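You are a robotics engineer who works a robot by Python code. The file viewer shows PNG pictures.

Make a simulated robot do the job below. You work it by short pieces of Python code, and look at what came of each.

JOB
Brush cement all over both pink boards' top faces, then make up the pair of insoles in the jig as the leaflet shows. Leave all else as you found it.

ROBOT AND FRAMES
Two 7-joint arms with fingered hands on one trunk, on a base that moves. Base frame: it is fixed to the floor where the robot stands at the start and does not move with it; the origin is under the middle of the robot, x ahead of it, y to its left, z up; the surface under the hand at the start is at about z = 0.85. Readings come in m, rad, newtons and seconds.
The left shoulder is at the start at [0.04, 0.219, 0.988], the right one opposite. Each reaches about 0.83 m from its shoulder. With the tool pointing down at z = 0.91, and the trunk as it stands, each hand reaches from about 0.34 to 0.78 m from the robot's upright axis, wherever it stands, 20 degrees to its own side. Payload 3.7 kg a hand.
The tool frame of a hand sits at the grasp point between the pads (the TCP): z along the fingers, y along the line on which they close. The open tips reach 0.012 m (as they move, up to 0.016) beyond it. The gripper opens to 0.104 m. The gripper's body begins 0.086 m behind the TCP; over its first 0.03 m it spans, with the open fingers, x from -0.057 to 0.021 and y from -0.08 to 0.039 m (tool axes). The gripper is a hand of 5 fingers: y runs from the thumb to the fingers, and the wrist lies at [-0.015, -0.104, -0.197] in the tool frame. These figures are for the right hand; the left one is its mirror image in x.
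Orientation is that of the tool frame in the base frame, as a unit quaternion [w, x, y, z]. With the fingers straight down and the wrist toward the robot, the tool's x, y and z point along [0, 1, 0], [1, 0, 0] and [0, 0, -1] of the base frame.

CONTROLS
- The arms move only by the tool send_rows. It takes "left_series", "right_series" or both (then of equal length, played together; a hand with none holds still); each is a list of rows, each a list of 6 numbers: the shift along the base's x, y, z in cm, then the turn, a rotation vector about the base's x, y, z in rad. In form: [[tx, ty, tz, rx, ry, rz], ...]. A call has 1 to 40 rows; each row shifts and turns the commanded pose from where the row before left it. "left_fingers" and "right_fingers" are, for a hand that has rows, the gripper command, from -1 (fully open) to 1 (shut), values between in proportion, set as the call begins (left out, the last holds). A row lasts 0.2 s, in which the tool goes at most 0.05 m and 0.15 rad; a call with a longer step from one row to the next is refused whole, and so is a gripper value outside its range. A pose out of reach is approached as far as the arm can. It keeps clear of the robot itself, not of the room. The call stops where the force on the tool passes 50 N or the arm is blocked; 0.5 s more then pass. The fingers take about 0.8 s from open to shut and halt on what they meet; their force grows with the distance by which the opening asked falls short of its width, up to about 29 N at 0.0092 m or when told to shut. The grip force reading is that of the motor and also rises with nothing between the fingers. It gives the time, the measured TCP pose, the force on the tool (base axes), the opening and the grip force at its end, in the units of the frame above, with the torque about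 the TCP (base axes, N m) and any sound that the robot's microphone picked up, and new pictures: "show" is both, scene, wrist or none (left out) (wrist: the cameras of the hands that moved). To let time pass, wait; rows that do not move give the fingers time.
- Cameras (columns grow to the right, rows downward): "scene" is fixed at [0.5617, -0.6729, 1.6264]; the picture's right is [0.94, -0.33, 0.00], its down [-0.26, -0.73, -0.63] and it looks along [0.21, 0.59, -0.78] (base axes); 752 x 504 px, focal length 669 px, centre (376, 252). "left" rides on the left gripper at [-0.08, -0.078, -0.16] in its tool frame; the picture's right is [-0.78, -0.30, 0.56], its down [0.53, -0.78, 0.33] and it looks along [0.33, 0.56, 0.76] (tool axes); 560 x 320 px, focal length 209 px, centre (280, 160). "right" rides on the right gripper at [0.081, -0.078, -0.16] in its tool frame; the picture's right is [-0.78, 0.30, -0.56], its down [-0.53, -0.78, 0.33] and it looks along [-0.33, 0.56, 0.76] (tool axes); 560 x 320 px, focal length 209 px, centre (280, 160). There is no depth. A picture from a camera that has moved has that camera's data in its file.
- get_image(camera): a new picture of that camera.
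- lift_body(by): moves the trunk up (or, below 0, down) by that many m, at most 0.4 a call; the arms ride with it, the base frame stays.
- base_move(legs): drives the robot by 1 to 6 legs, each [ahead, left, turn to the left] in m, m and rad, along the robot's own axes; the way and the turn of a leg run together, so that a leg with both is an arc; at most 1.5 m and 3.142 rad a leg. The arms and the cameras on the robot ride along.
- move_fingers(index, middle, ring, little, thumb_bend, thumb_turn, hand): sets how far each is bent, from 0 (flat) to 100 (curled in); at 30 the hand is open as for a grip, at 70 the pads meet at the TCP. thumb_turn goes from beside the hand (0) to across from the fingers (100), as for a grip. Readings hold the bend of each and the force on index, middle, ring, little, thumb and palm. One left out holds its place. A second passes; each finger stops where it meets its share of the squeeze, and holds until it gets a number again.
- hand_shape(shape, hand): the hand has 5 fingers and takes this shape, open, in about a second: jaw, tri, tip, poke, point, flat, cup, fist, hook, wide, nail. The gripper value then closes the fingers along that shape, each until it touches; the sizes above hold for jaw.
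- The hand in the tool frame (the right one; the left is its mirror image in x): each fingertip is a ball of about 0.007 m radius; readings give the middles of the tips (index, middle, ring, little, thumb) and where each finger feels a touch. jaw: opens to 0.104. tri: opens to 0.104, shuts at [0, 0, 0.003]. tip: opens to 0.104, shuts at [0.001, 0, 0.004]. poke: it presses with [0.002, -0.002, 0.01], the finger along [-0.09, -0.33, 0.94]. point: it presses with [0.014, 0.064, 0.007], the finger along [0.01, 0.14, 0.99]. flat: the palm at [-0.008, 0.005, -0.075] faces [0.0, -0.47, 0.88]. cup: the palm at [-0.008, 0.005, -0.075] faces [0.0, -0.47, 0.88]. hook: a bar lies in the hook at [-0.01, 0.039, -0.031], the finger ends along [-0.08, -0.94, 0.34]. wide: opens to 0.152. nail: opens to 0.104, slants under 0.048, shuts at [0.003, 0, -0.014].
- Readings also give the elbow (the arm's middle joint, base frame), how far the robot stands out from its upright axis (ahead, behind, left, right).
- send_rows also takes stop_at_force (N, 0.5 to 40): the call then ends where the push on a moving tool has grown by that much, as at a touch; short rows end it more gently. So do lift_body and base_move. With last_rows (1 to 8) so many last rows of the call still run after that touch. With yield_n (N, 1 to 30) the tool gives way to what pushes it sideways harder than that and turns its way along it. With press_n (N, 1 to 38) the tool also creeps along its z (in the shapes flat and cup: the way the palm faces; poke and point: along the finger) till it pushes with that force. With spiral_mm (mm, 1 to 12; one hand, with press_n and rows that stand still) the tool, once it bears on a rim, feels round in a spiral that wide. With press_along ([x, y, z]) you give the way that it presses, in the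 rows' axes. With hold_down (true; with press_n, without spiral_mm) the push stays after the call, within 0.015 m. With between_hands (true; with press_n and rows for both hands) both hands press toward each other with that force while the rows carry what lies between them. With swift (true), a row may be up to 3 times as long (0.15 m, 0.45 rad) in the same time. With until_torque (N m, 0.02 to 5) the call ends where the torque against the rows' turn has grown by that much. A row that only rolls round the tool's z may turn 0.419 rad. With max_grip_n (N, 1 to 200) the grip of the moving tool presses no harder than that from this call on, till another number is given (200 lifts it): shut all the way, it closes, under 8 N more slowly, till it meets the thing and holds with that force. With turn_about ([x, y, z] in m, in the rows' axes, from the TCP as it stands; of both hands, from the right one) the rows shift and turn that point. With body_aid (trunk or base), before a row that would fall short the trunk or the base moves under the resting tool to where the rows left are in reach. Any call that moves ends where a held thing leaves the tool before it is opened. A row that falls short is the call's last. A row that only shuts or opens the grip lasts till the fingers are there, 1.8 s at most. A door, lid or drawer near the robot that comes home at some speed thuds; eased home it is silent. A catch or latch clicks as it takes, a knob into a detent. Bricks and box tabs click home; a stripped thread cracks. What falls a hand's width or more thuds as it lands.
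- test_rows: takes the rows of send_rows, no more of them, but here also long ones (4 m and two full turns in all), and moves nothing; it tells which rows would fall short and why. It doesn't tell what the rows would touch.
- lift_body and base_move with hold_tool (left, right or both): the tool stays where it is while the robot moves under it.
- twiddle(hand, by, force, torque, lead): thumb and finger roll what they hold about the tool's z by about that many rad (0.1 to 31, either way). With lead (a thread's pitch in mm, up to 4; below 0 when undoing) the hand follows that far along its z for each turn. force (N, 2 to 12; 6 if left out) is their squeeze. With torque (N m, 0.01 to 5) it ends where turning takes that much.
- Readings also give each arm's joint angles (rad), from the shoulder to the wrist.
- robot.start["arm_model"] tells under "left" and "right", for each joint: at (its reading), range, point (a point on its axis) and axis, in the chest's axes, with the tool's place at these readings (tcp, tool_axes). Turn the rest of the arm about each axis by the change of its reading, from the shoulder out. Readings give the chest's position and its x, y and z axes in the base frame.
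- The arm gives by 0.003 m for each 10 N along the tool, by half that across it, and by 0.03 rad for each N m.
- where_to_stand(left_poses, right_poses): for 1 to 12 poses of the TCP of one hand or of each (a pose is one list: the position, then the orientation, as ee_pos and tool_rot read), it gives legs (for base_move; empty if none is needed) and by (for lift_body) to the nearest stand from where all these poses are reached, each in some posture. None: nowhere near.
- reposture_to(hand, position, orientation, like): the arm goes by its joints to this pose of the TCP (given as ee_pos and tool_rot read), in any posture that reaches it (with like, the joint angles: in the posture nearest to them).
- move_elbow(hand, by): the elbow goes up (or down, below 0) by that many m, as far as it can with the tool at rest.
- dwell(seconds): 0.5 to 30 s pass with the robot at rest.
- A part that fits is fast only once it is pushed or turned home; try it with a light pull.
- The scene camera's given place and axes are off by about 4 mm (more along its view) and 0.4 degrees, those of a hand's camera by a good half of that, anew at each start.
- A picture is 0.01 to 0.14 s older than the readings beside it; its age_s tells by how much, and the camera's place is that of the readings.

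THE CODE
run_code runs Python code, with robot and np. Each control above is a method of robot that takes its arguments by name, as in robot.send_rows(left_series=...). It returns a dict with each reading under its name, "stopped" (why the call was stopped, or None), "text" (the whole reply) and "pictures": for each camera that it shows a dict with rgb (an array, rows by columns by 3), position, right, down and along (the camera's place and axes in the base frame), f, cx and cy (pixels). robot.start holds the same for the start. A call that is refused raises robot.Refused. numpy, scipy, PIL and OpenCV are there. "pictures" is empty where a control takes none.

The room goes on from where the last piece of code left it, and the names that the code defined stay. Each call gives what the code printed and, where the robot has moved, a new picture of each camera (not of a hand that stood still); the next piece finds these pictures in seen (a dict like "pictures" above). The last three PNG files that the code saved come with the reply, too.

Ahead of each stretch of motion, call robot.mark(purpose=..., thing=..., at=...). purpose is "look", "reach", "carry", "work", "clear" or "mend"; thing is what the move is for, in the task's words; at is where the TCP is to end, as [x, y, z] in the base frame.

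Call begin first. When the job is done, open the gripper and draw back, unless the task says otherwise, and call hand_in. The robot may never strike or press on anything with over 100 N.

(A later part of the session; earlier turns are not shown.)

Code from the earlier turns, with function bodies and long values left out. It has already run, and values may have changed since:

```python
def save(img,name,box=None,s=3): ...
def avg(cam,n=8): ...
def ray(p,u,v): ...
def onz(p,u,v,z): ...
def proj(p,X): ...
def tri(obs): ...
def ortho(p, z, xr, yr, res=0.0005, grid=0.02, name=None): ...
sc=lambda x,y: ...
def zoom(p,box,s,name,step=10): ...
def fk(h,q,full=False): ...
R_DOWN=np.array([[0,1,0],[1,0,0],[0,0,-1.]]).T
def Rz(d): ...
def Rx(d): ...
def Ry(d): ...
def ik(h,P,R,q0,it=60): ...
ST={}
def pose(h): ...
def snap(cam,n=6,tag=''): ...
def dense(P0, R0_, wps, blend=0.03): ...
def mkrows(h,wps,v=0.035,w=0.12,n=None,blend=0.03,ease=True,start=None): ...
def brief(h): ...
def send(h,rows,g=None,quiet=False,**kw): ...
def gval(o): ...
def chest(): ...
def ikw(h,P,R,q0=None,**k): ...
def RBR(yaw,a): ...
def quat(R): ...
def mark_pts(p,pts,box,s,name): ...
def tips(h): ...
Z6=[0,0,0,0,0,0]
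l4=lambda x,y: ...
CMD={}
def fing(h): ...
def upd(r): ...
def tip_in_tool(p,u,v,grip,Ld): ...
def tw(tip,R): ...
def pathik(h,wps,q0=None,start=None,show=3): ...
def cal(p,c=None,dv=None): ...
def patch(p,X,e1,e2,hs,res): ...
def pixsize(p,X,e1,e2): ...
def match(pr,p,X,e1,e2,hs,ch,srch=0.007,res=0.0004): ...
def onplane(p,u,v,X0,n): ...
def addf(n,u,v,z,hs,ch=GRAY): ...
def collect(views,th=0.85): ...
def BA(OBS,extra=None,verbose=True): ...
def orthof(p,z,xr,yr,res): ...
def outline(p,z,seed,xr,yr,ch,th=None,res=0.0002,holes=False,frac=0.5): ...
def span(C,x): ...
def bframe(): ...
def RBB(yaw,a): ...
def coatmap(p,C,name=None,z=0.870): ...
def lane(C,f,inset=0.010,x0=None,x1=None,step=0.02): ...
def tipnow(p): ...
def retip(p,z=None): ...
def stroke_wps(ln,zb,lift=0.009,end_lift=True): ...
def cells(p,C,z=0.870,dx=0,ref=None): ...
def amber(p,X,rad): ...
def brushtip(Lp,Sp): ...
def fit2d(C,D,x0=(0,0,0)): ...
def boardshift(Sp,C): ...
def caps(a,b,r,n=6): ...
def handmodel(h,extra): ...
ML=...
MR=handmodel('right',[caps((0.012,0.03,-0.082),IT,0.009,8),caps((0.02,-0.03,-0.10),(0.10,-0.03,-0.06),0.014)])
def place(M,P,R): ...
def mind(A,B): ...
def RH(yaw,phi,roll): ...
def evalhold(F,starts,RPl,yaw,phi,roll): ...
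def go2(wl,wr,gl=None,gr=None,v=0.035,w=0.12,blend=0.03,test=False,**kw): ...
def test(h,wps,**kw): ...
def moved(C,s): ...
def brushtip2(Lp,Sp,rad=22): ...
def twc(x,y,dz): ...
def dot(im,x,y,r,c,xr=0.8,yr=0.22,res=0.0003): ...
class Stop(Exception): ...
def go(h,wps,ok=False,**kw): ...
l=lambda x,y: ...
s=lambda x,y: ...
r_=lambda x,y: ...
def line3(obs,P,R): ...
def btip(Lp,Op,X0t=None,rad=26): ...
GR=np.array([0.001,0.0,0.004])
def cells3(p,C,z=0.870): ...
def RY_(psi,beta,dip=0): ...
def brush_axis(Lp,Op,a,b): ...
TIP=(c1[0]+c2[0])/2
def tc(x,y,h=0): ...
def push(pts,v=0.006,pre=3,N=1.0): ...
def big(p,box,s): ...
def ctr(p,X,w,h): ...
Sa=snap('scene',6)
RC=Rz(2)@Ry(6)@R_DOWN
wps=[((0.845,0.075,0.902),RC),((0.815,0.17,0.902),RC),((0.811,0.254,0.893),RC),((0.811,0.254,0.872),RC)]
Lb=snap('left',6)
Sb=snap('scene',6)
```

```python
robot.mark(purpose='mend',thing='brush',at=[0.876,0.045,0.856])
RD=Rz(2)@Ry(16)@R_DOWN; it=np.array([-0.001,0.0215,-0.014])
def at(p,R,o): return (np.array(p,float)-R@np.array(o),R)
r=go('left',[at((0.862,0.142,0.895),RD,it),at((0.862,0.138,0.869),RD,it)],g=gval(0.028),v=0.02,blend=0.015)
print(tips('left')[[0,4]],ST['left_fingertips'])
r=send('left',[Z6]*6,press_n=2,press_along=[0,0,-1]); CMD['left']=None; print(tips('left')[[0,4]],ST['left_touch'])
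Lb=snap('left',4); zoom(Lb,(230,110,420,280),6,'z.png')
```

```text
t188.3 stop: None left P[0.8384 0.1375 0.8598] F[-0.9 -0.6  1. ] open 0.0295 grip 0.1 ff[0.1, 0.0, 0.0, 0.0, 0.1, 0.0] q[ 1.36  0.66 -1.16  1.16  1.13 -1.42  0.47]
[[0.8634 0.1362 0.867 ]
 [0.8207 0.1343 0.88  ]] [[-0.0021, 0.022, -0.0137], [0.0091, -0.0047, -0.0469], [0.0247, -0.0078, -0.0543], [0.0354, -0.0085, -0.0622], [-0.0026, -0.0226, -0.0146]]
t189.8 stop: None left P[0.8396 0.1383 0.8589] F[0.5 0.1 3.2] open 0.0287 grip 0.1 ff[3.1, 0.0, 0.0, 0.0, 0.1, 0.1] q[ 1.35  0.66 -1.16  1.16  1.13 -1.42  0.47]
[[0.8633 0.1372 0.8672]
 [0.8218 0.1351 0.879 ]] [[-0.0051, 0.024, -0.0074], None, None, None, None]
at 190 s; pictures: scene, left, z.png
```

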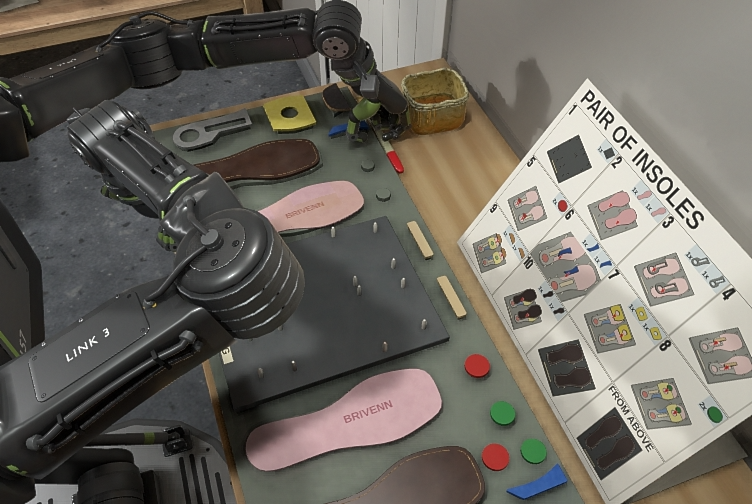

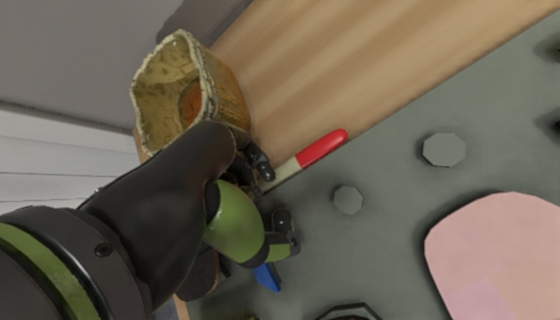

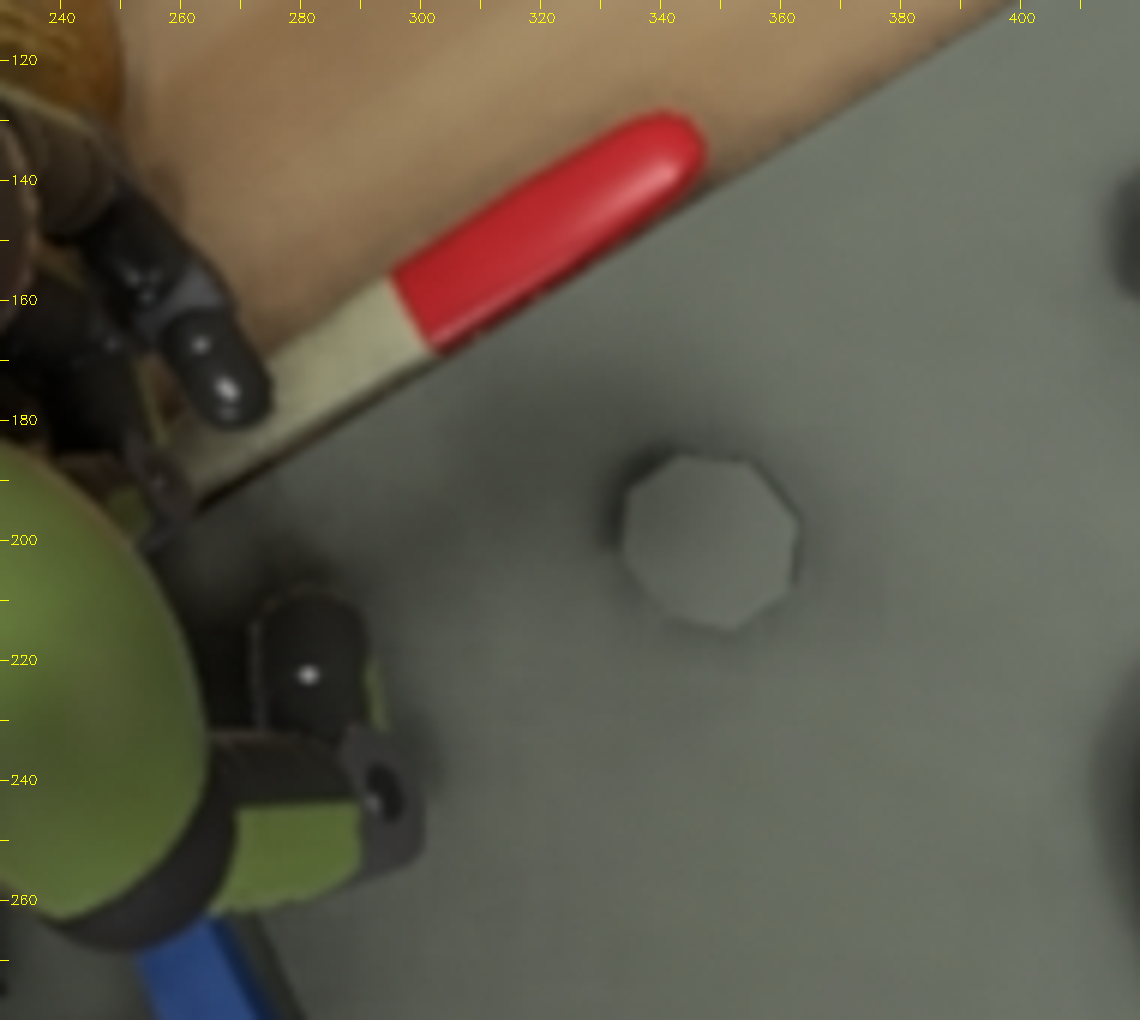

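```python
P0,R0c=pose('left')
wps=[(P0+[0.004,-0.026,0],R0c),(P0+[0.038,-0.093,0],R0c)]
r=go('left',wps,v=0.011,blend=0.01,press_n=2,press_along=[0,0,-1]); print(tips('left')[[0,4]],ST['left_touch'])
Lb=snap('left',6); Sb=snap('scene',6)
a=ortho(cal(Lb),0.8575,(0.80,0.96),(-0.06,0.20),0.00025,0.01,'o.png'); b=ortho(cal(Sb),0.8575,(0.80,0.96),(-0.06,0.20),0.00025,0.01,'o2.png')
```

```text
t192.6 stop: None left P[0.8754 0.0446 0.8543] F[-1.2 -0.6  0.7] open 0.0285 grip 0.1 ff[0.0, 0.0, 0.1, 0.0, 0.1, 0.1] q[ 1.4   0.38 -1.18  0.92  1.06 -1.4   0.51]
[[0.8991 0.0435 0.8625]
 [0.8577 0.0414 0.8745]] None
at 193 s; pictures: scene, left, o.png, o2.png
```

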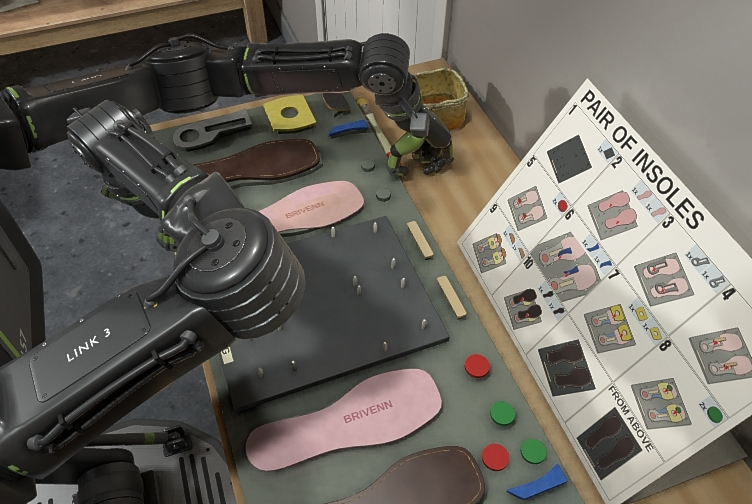

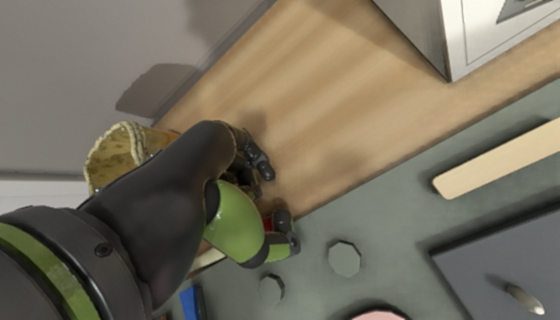

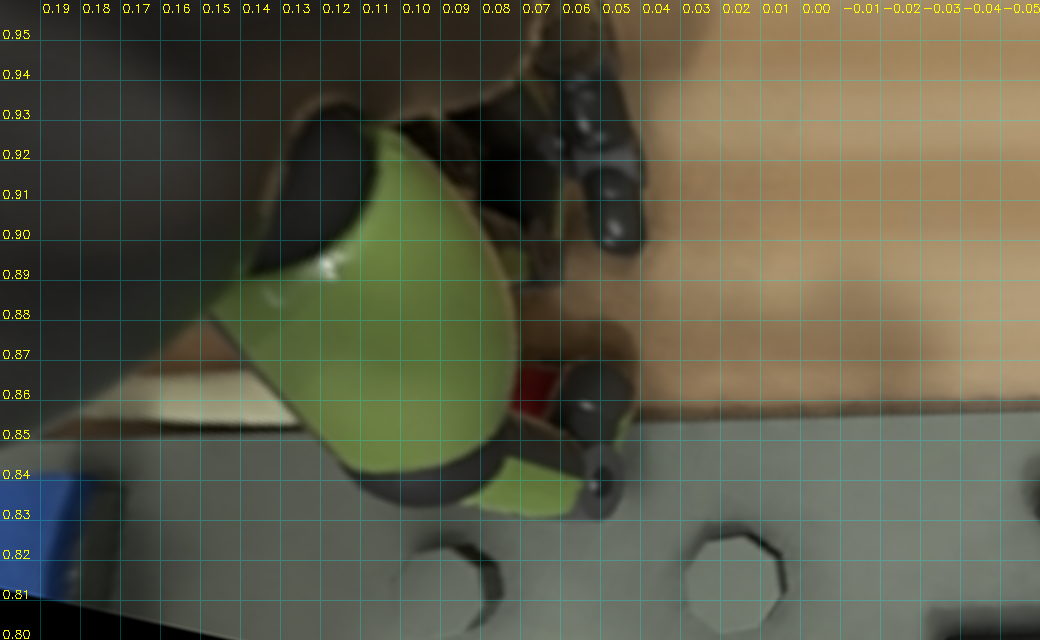

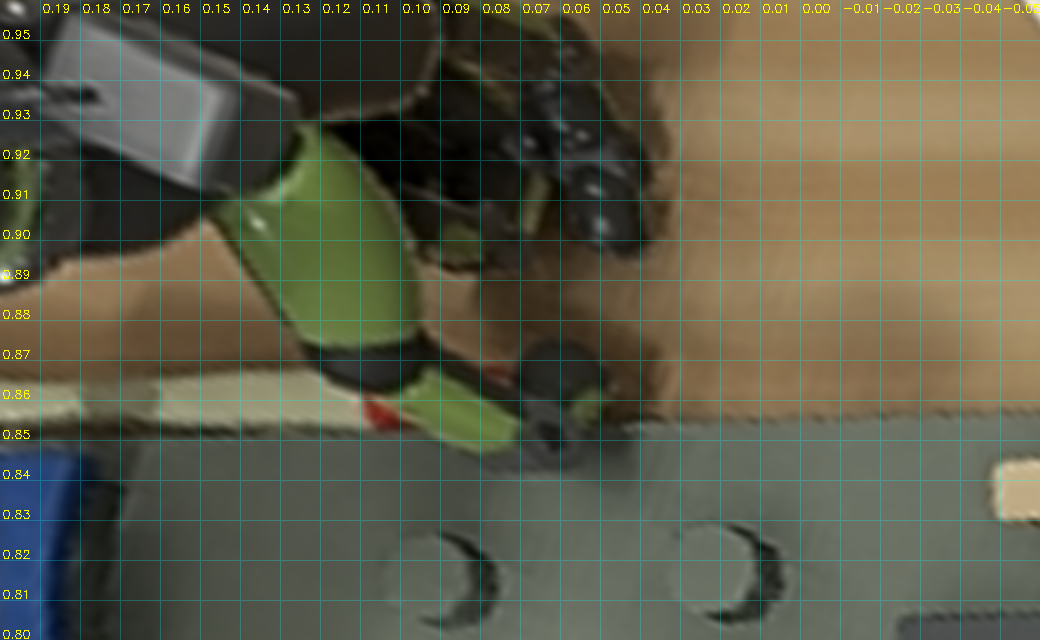

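```python
robot.mark(purpose='mend',thing='brush',at=[0.908,0.073,0.845])
RS=Rz(2)@Ry(3)@Rx(10)@R_DOWN; th=np.array([-0.002,-0.0226,-0.0147])
r=go('left',[at((0.850,0.060,0.879),Rz(2)@Ry(8)@Rx(6)@R_DOWN,th),at((0.845,0.072,0.875),RS,th),at((0.845,0.072,0.868),RS,th)],v=0.012,w=0.08,blend=0.005)
print(tips('left')[[0,4]],ST['left_touch'])
P0,R0c=pose('left')
r=go('left',[(P0+[0.022,0,0],R0c)],v=0.003,pre=2,press_n=2.5,press_along=[0,0,-1]); print(tips('left')[[0,4]],ST['left_touch'])
Lb=snap('left',6); Sb=snap('scene',6)
a=ortho(cal(Lb),0.8575,(0.80,0.96),(-0.02,0.24),0.00025,0.01,'o.png'); b=ortho(cal(Sb),0.8575,(0.80,0.96),(-0.02,0.24),0.00025,0.01,'o2.png')
```

```text
t194.1 stop: None left P[0.8681 0.0783 0.8512] F[-0.7 -0.8  0. ] open 0.0285 grip 0.0 ff[0.1, 0.0, 0.0, 0.1, 0.2, 0.0] q[ 1.34  0.56 -1.25  1.3   0.82 -1.35  0.69]
[[0.8895 0.0747 0.8639]
 [0.8464 0.0725 0.8663]] None
t196.8 stop: None left P[0.8924 0.0792 0.8462] F[-1.   0.6  1.1] open 0.0281 grip 0.0 ff[0.1, 0.0, 0.1, 0.0, 1.2, 0.1] q[ 1.35  0.48 -1.25  1.14  0.82 -1.29  0.62]
[[0.9139 0.0756 0.8588]
 [0.8708 0.0733 0.8613]] [None, None, None, None, [-0.0019, -0.0399, -0.0115]]
at 197 s; pictures: scene, left, o.png, o2.png
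```

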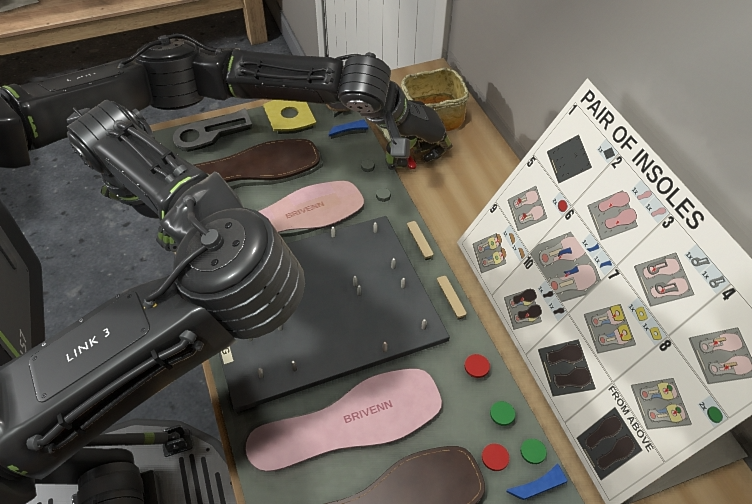

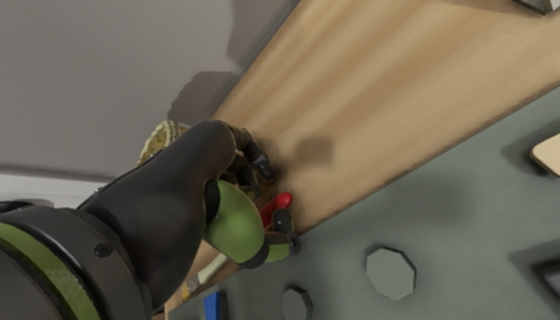

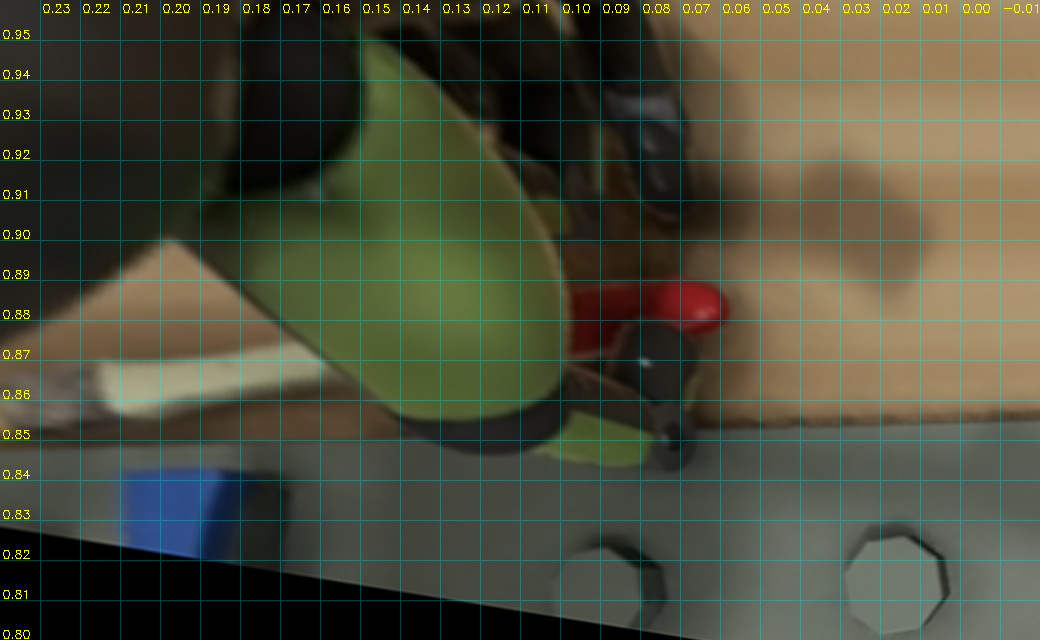

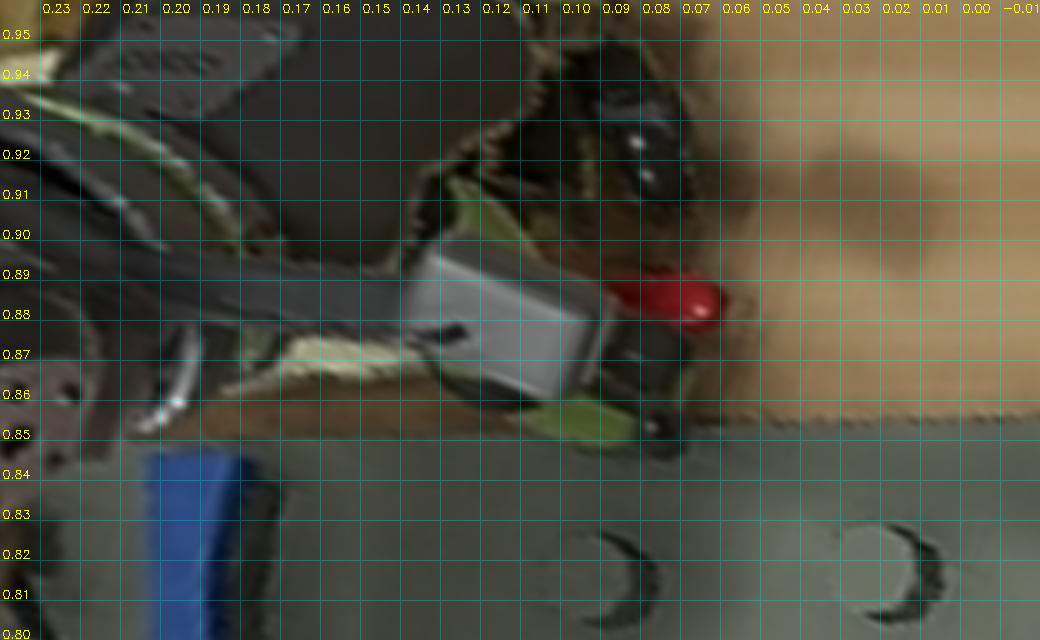

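```python
r=send('left',[[0.15,0,0,0,0,0]]*2+[Z6]*3,g=1,max_grip_n=5,press_n=3,press_along=[0,0,-1]); CMD['left']=None
print(tips('left')[[0,4]],ST['left_touch'])
if 0.005<ST['left_opening']<0.02:
    P0,R0c=pose('left')
    r=go('left',[(P0+[0.003,-0.02,0.004],R0c),(P0+[0.008,-0.082,0.004],R0c)],v=0.014,blend=0.01); print(tips('left')[[0,4]],ST['left_touch'])
Lb=snap('left',6); Sb=snap('scene',6)
a=ortho(cal(Lb),0.8575,(0.80,0.96),(-0.05,0.21),0.00025,0.01,'o.png'); b=ortho(cal(Sb),0.8575,(0.80,0.96),(-0.05,0.21),0.00025,0.01,'o2.png')
```

```text
t198.3 stop: None left P[0.8935 0.0789 0.8458] F[-0.1  0.7  2.1] open 0.0086 grip 5.1 ff[6.0, 0.0, 0.1, 0.1, 5.0, 0.0] q[ 1.35  0.48 -1.25  1.12  0.82 -1.29  0.61]
[[0.9046 0.0724 0.8587]
 [0.8805 0.0732 0.8612]] [[-0.002, 0.0076, -0.01], None, None, None, [-0.0008, -0.0097, -0.0088]]
t200.4 stop: None left P[ 0.9039 -0.0034  0.8475] F[-0.2 -0.5 -0.3] open 0.0067 grip 5.1 ff[5.7, 0.0, 0.1, 0.1, 6.0, 0.0] q[ 1.38  0.27 -1.25  0.99  0.76 -1.32  0.68]
[[ 0.9152 -0.0088  0.8585]
 [ 0.8904 -0.0094  0.8609]] [[-0.0022, 0.0047, -0.0082], None, None, None, [0.0002, -0.009, -0.0082]]
at 200 s; pictures: scene, left, o.png, o2.png
```

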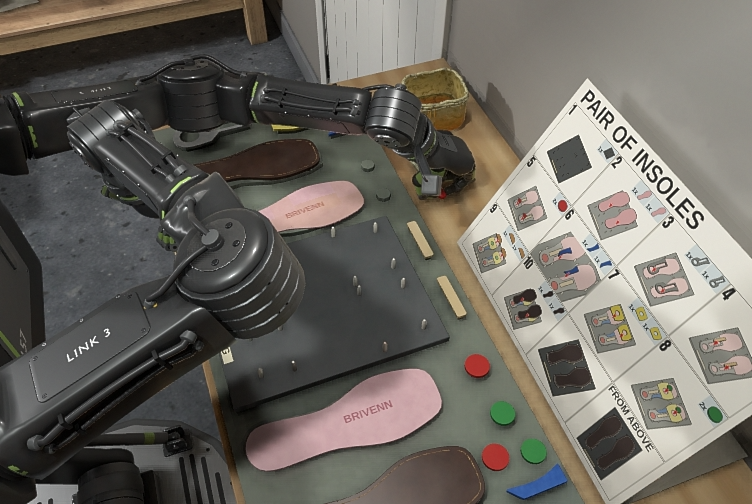

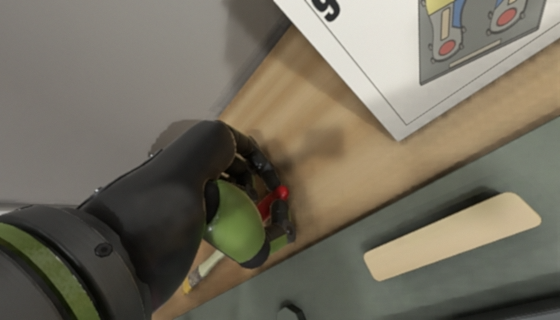

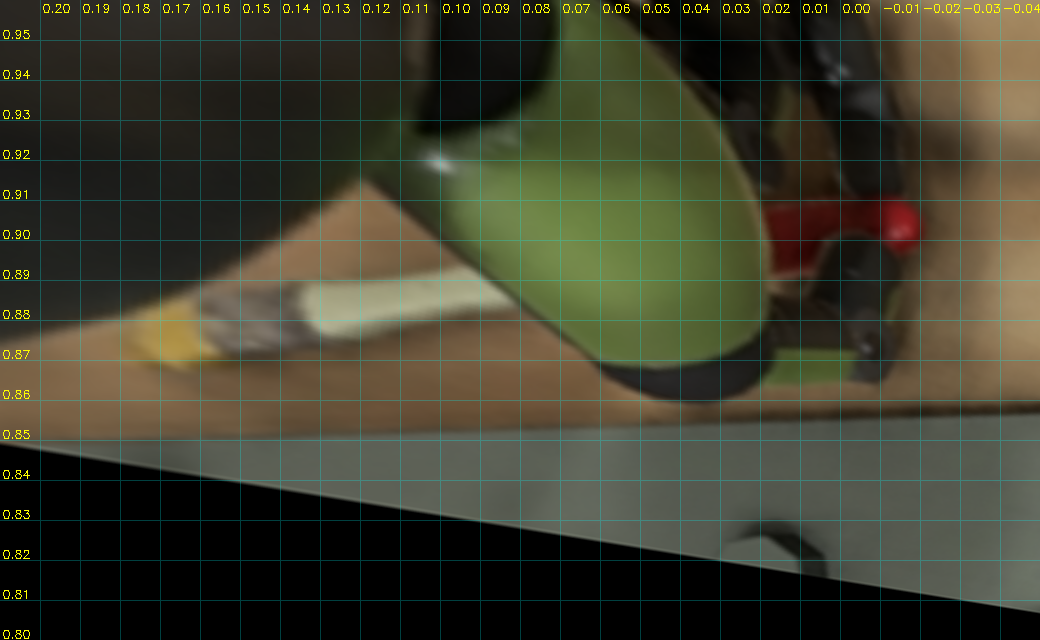

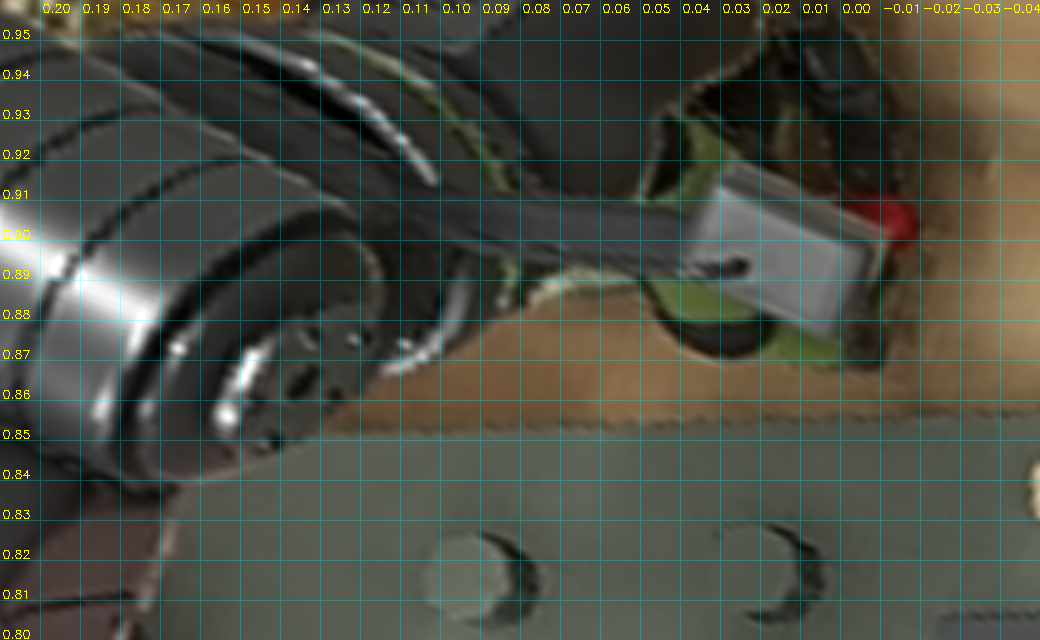

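```python
P0,R0c=pose('left')
r=go('left',[(P0+[0.011,-0.003,-0.001],R0c)],v=0.006)
r=send('left',[Z6]*2,g=gval(0.030))
robot.mark(purpose='reach',thing='brush',at=[0.902,0.056,0.843])
RG=Rz(8)@R_DOWN
r=go('left',[((0.914,-0.003,0.856),R0c),((0.902,0.056,0.856),RG)],v=0.015,w=0.08,blend=0.006)
print(tips('left')[[0,4]],ST['left_touch'])
Lb=snap('left',6); Sb=snap('scene',6)
a=ortho(cal(Lb),0.8565,(0.82,0.97),(-0.05,0.21),0.00025,0.01,'o.png'); b=ortho(cal(Sb),0.8565,(0.82,0.97),(-0.05,0.21),0.00025,0.01,'o2.png')
```

```text
t202.2 stop: None left P[ 0.9163 -0.0074  0.8465] F[-0.3 -0.8  1.2] open 0.0067 grip 4.8 ff[6.2, 0.1, 0.0, 0.0, 6.0, 0.1] q[ 1.39  0.22 -1.25  0.88  0.77 -1.28  0.64]
t203.6 stop: None left P[ 0.9161 -0.0074  0.8462] F[-0.5  0.5  0.1] open 0.0309 grip 0.1 ff[0.3, 0.0, 0.1, 0.0, 0.1, 0.0] q[ 1.39  0.22 -1.25  0.88  0.77 -1.28  0.64]
t205.2 stop: None left P[0.903  0.0566 0.8551] F[-0.4  1.1 -0.2] open 0.0308 grip 0.1 ff[0.0, 0.0, 0.0, 0.0, 0.0, 0.0] q[ 1.33  0.48 -1.18  1.15  0.81 -1.25  0.78]
[[0.9249 0.0578 0.8693]
 [0.8799 0.0507 0.8698]] None
at 205 s; pictures: scene, left, o.png, o2.png
```

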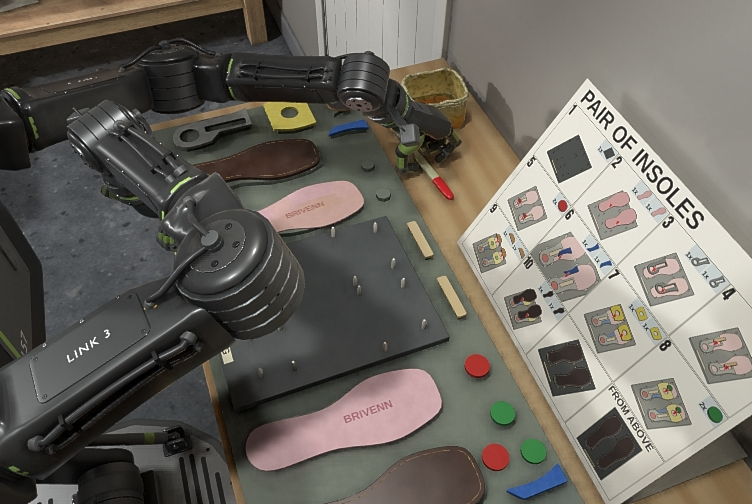

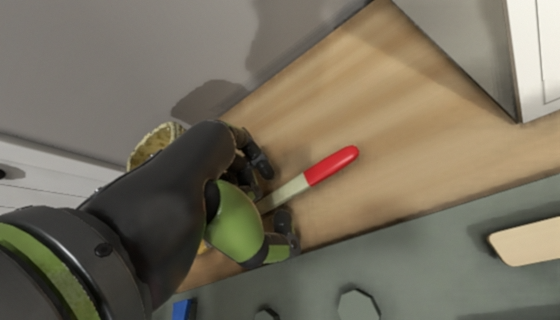

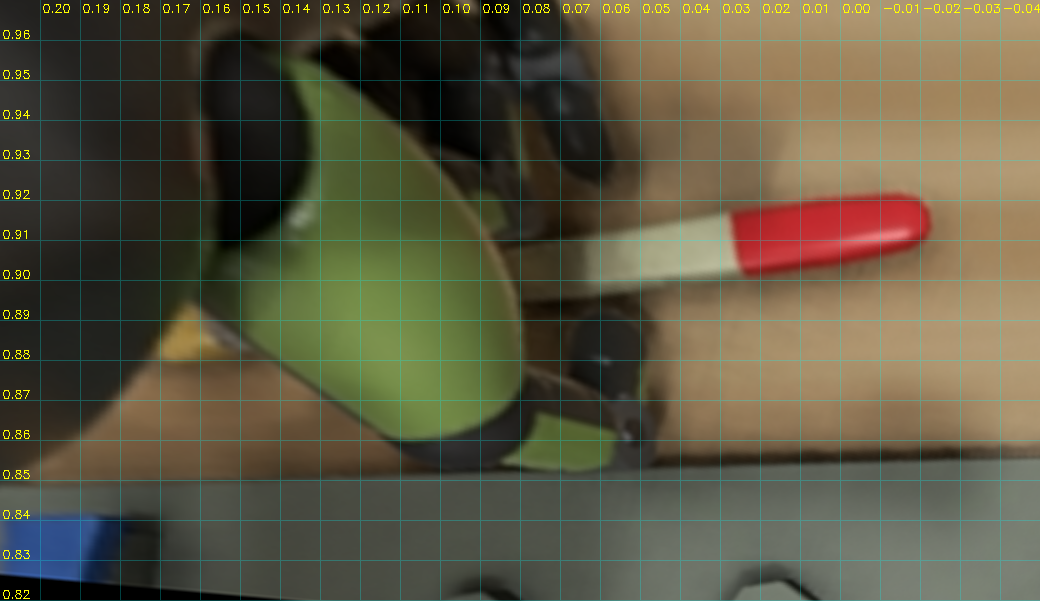

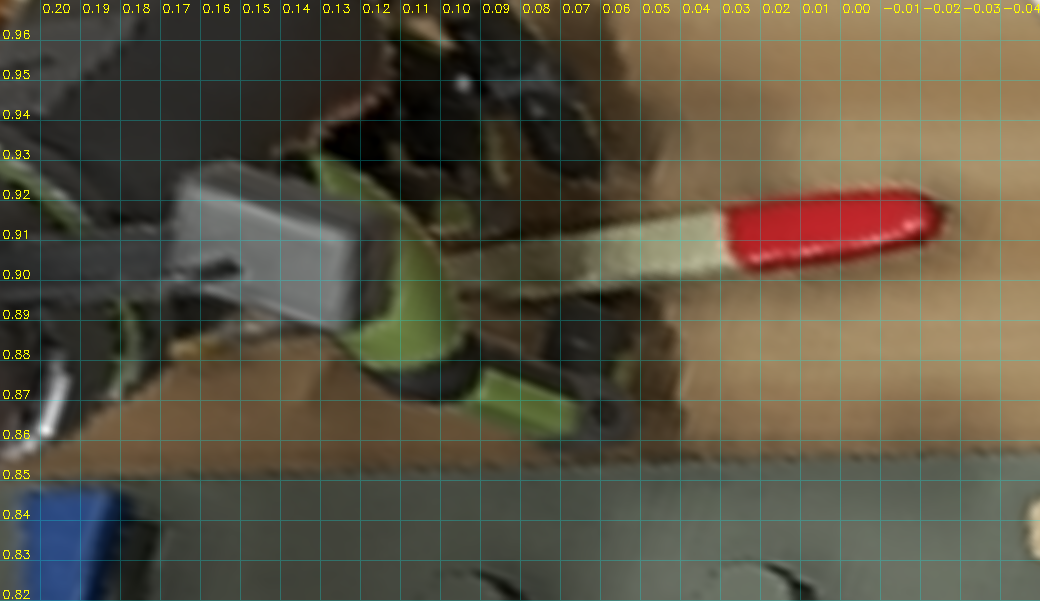

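```python
RG=Rz(7.5)@Rx(-7)@R_DOWN
r=go('left',[((0.906,0.051,0.8448),RG)],v=0.006,w=0.06)
r=send('left',[Z6]*5,press_n=3,press_along=[0,0,-1]); CMD['left']=None; print(tips('left')[[0,4]],ST['left_touch'])
r=send('left',[Z6]*4,g=1,max_grip_n=6,press_n=3,press_along=[0,0,-1]); print(tips('left')[[0,4]],ST['left_touch'],ST['left_fingertips'])
```

```text
t206.4 stop: None left P[0.9072 0.0518 0.8424] F[ 0.4 -0.6  0.7] open 0.0304 grip 0.0 ff[0.1, 0.0, 0.0, 0.1, 0.6, 0.0] q[ 1.28  0.5  -1.13  1.14  0.87 -1.16  0.77]
t207.6 stop: None left P[0.9067 0.052  0.8438] F[ 0.5 -0.2  3.5] open 0.0306 grip 0.1 ff[0.6, 0.0, 0.0, 0.1, 3.4, 0.0] q[ 1.27  0.5  -1.13  1.14  0.86 -1.15  0.78]
[[0.9284 0.0547 0.8581]
 [0.8838 0.0491 0.859 ]] [[-0.003, 0.0197, -0.0065], None, None, None, [0.003, -0.0253, -0.0085]]
t208.9 stop: None left P[0.9068 0.0525 0.8441] F[ 1.2 -0.4  4. ] open 0.0140 grip 0.6 ff[3.4, 0.0, 0.0, 0.0, 0.8, 0.1] q[ 1.28  0.5  -1.13  1.14  0.86 -1.15  0.78]
[[0.9149 0.0512 0.8576]
 [0.8856 0.0492 0.8591]] [[-0.0026, 0.0084, -0.0069], None, None, None, [0.0007, -0.0205, -0.0092]] [[-0.004, 0.0079, -0.0131], [0.0091, -0.0042, -0.0477], [0.0245, -0.0072, -0.0552], [0.0362, -0.008, -0.0619], [-0.0022, -0.0214, -0.0149]]
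at 209 s; pictures: scene, left
```

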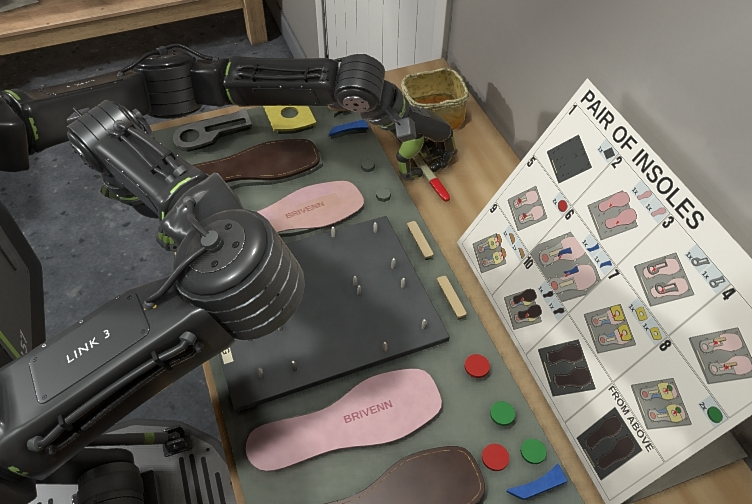

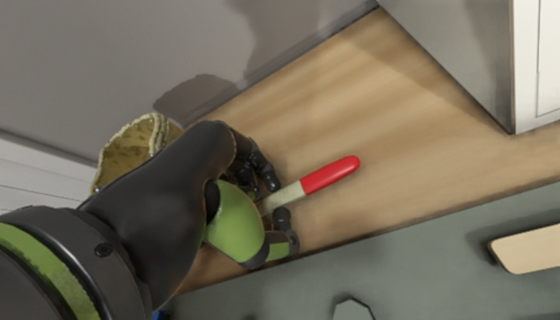

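```python
r=send('left',[Z6]*4,g=1,max_grip_n=8,press_n=2.5,press_along=[0,0,-1]); print(tips('left')[[0,4]],ST['left_touch'],ST['left_fingertips'])
Lb=snap('left',6); zoom(Lb,(230,110,420,280),6,'z.png')
```

```text
t210.1 stop: None left P[0.9073 0.051  0.8432] F[-1.8  1.3  4.3] open 0.0080 grip 7.7 ff[10.3, 0.0, 0.1, 0.0, 12.6, 0.1] q[ 1.28  0.5  -1.13  1.14  0.86 -1.16  0.77]
[[0.9154 0.0497 0.8567]
 [0.891  0.0479 0.8586]] [[-0.0026, 0.0043, -0.0128], None, None, None, [-0.0022, -0.0112, -0.0129]] [[-0.004, 0.0079, -0.0131], [0.0084, -0.0045, -0.0564], [0.0251, -0.0069, -0.0625], [0.0359, -0.0066, -0.0691], [-0.0027, -0.0166, -0.0152]]
at 210 s; pictures: scene, left, z.png
```

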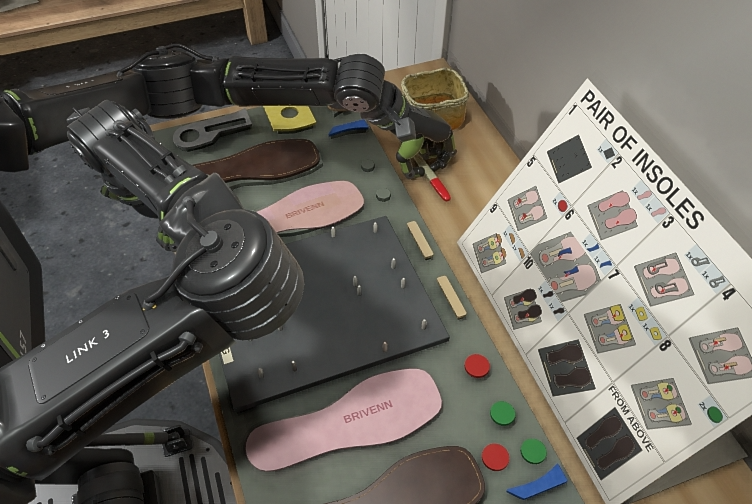

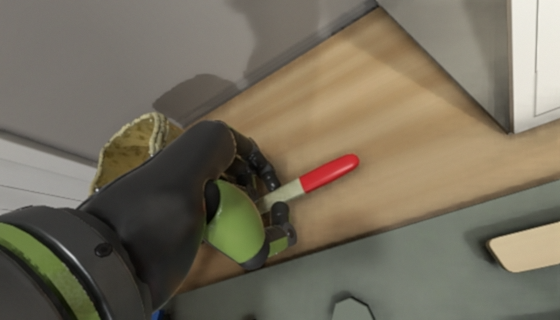

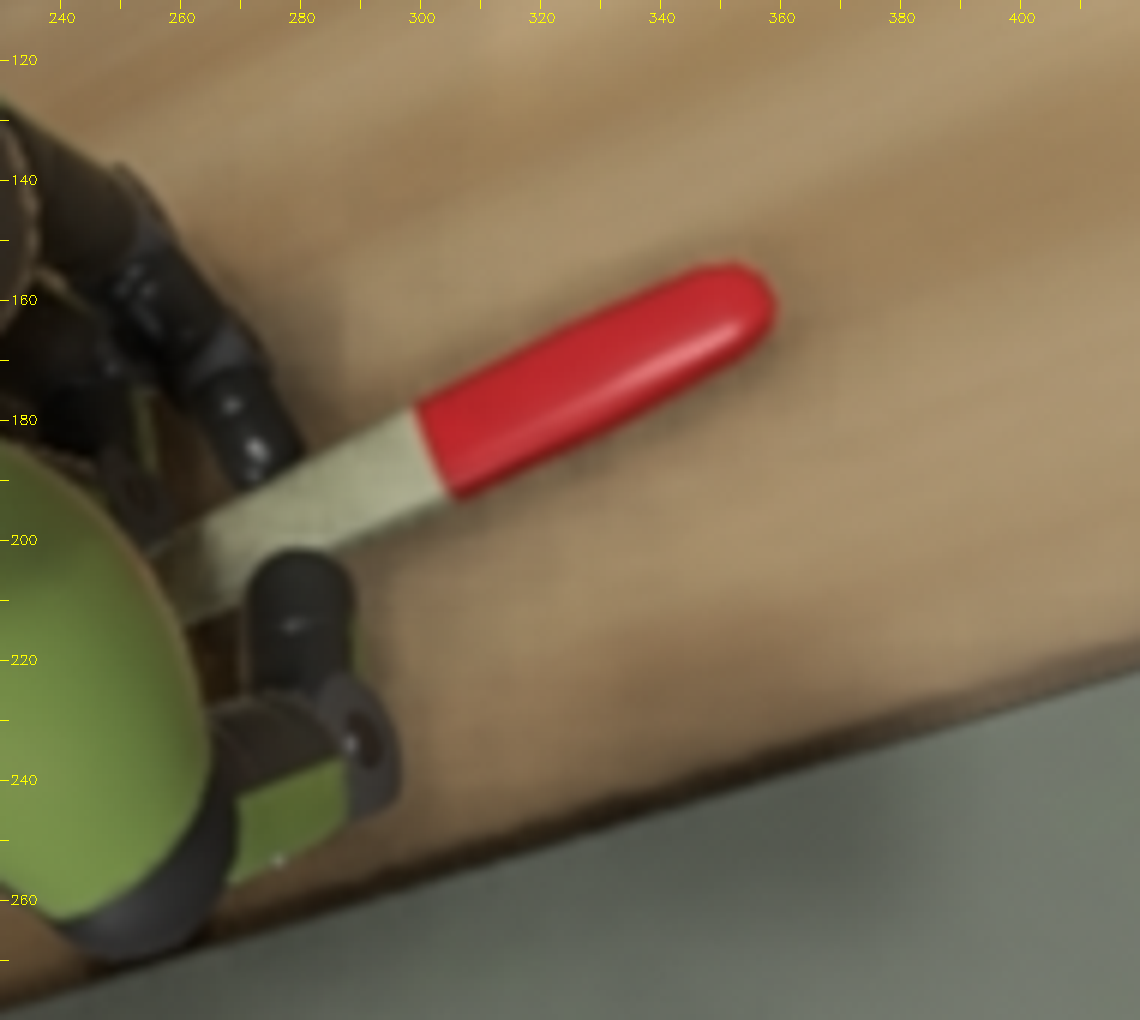

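```python
robot.mark(purpose='carry',thing='brush',at=[0.89,0.04,0.90])
r=send('left',[[0,0,0.4,0,0,0]]+[[0,0,0.8,0,0,0]]*2+[[-0.3,-0.2,1.0,0,0,0]]*3); CMD['left']=None
print(tips('left')[[0,4]],ST['left_touch'],ST['left_fingertips'])
Lb=snap('left',6); Sb=snap('scene',6); zoom(Lb,(170,110,420,310),5,'z.png'); zoom(Sb,(340,70,500,220),6,'z2.png')
```

```text
t211.7 stop: None left P[0.8986 0.0469 0.8914] F[0.2 0.3 0.2] open 0.0073 grip 7.9 ff[9.6, 0.0, 0.0, 0.0, 8.4, 0.1] q[ 1.34  0.52 -1.1   1.21  0.89 -1.27  0.79]
[[0.9067 0.0456 0.9049]
 [0.8823 0.0438 0.9068]] [[-0.0029, 0.0036, -0.0111], None, None, None, [-0.0013, -0.0106, -0.0132]] [[-0.004, 0.0079, -0.0131], [0.0075, -0.0023, -0.0582], [0.0252, -0.0036, -0.0659], [0.0371, -0.0054, -0.0702], [-0.0027, -0.0166, -0.0152]]
at 212 s; pictures: scene, left, z.png, z2.png
```

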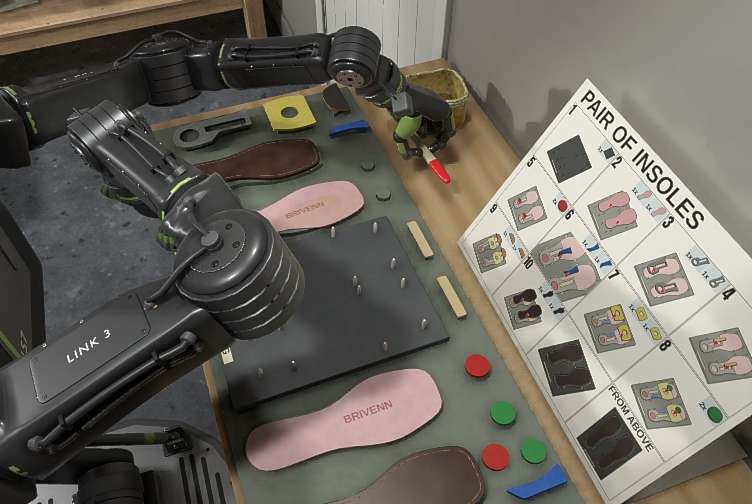

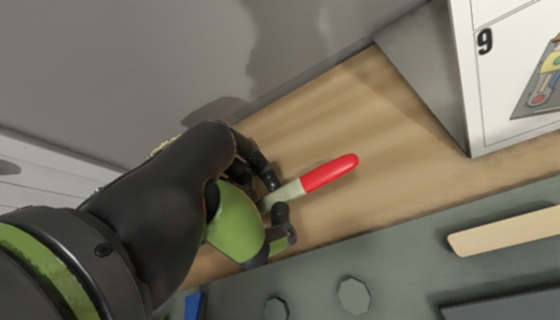

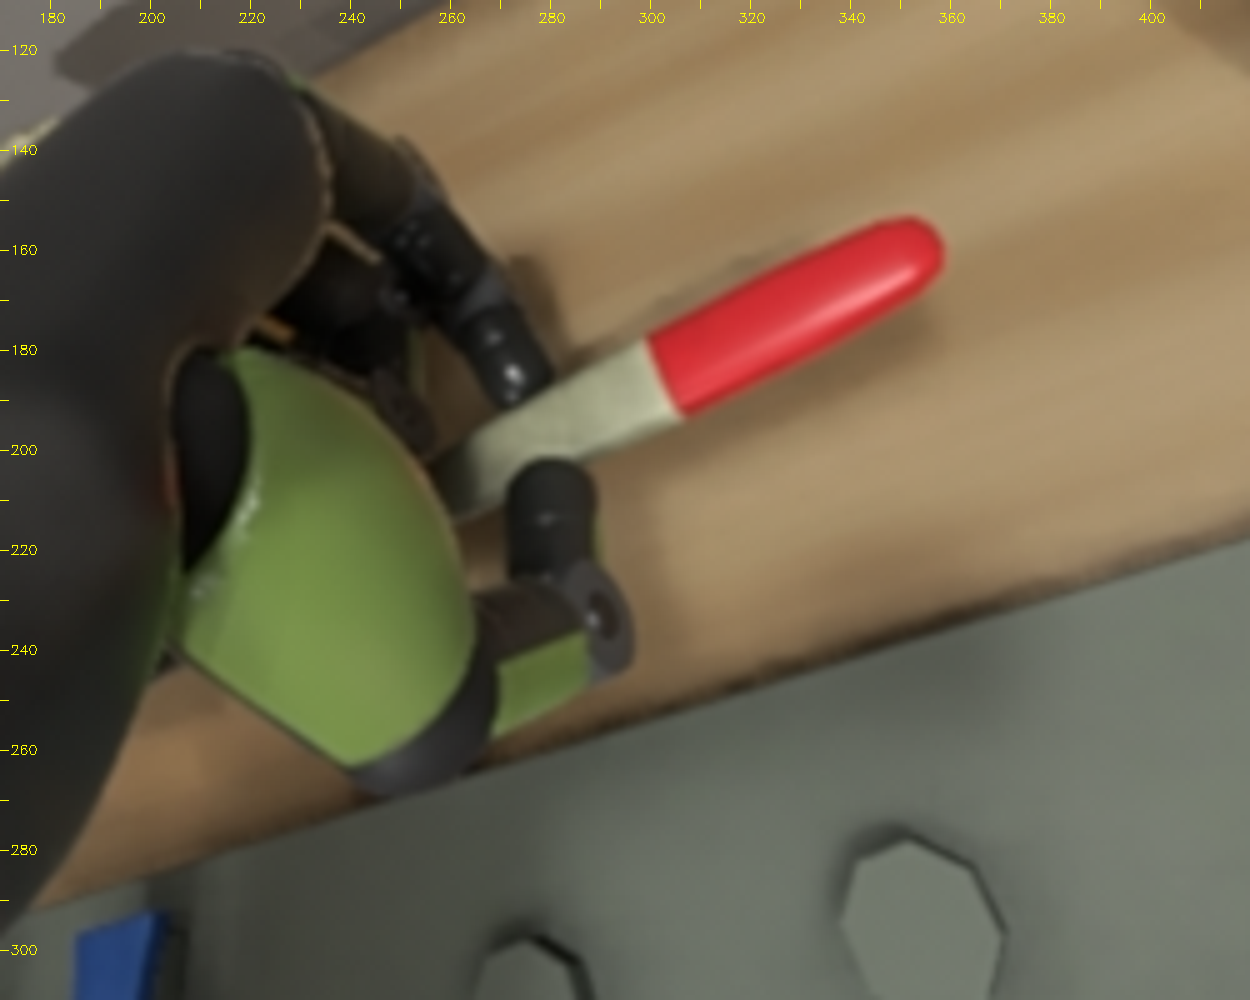

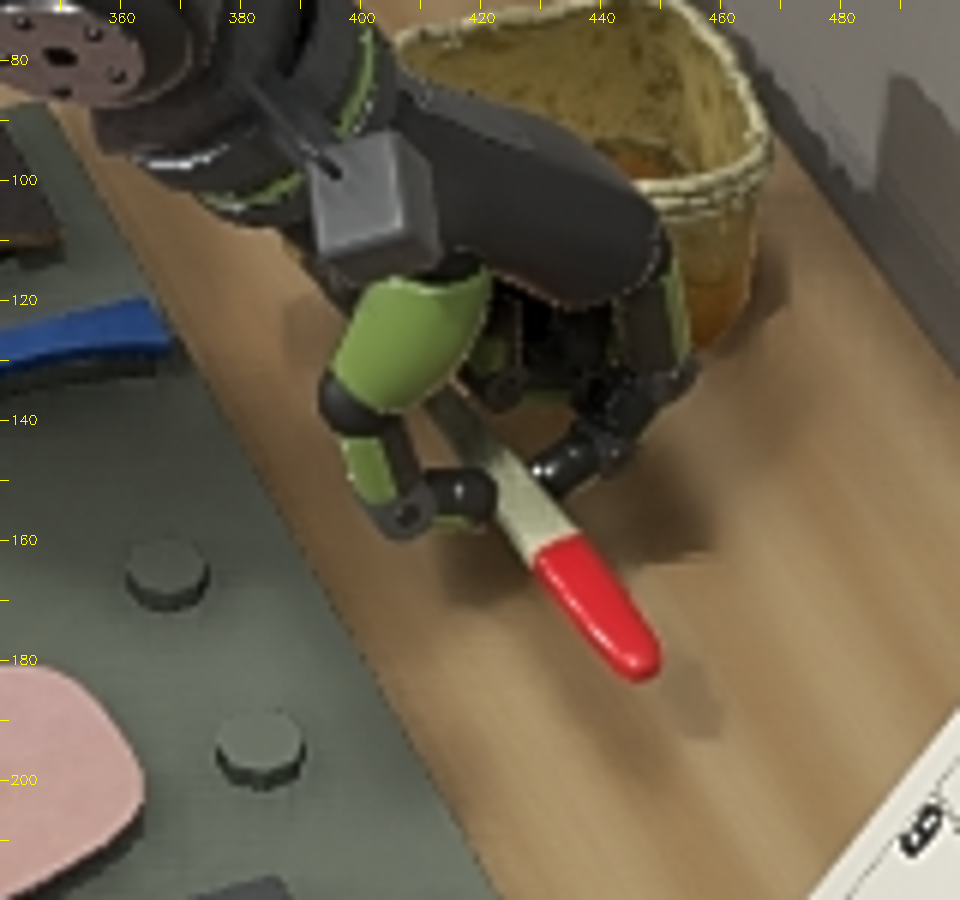

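```python
tail,res=brush_axis(Lb,Sb,(358.5,159.5),(447.3,182.3)); print('tail',tail,res)
mid,res=brush_axis(Lb,Sb,(303.5,185.3),(432.8,162)); print('red start',mid,res)
dip_,res=brush_axis(Lb,Sb,(251,192),(424,134.5)); print('mid DIP',dip_,res)
ip,res=brush_axis(Lb,Sb,(289.5,234),(407.3,155.5)); print('thumb IP',ip,res)
d=(mid-tail)/np.linalg.norm(mid-tail); print(d,tail+d*0.213)
print(ST['left_bend'])
print(ML[:5],len(ML),len(MR)); print(TIP,GR)
```

```text
tail [-0.0756 -0.0064 -0.0018] [array([-0.1, -0.3]), array([-0.1,  0.1])]
red start [-0.0284 -0.0042 -0.0085] [array([-0.1, -0.1]), array([-0.1,  0. ])]
mid DIP [-0.0008 -0.004  -0.0436] [array([-0., -0.]), array([-0.,  0.])]
thumb IP [-0.0084 -0.0381 -0.0214] [array([-0. ,  0.1]), array([ 0.1, -0. ])]
[ 0.989   0.0464 -0.1406] [ 0.135   0.0035 -0.0317]
[75.0, 100.0, 100.0, 100.0, 50.0, 100.0]
[[-0.008   0.027  -0.085   0.016 ]
 [-0.008   0.0156 -0.0924  0.016 ]
 [-0.008   0.0042 -0.0998  0.016 ]
 [-0.008  -0.0072 -0.1072  0.016 ]
 [-0.008  -0.0186 -0.1146  0.016 ]] 75 65
[-0.1052  0.0094 -0.0205] [0.001 0.    0.004]
at 212 s; pictures: none, as the robot has not moved
```

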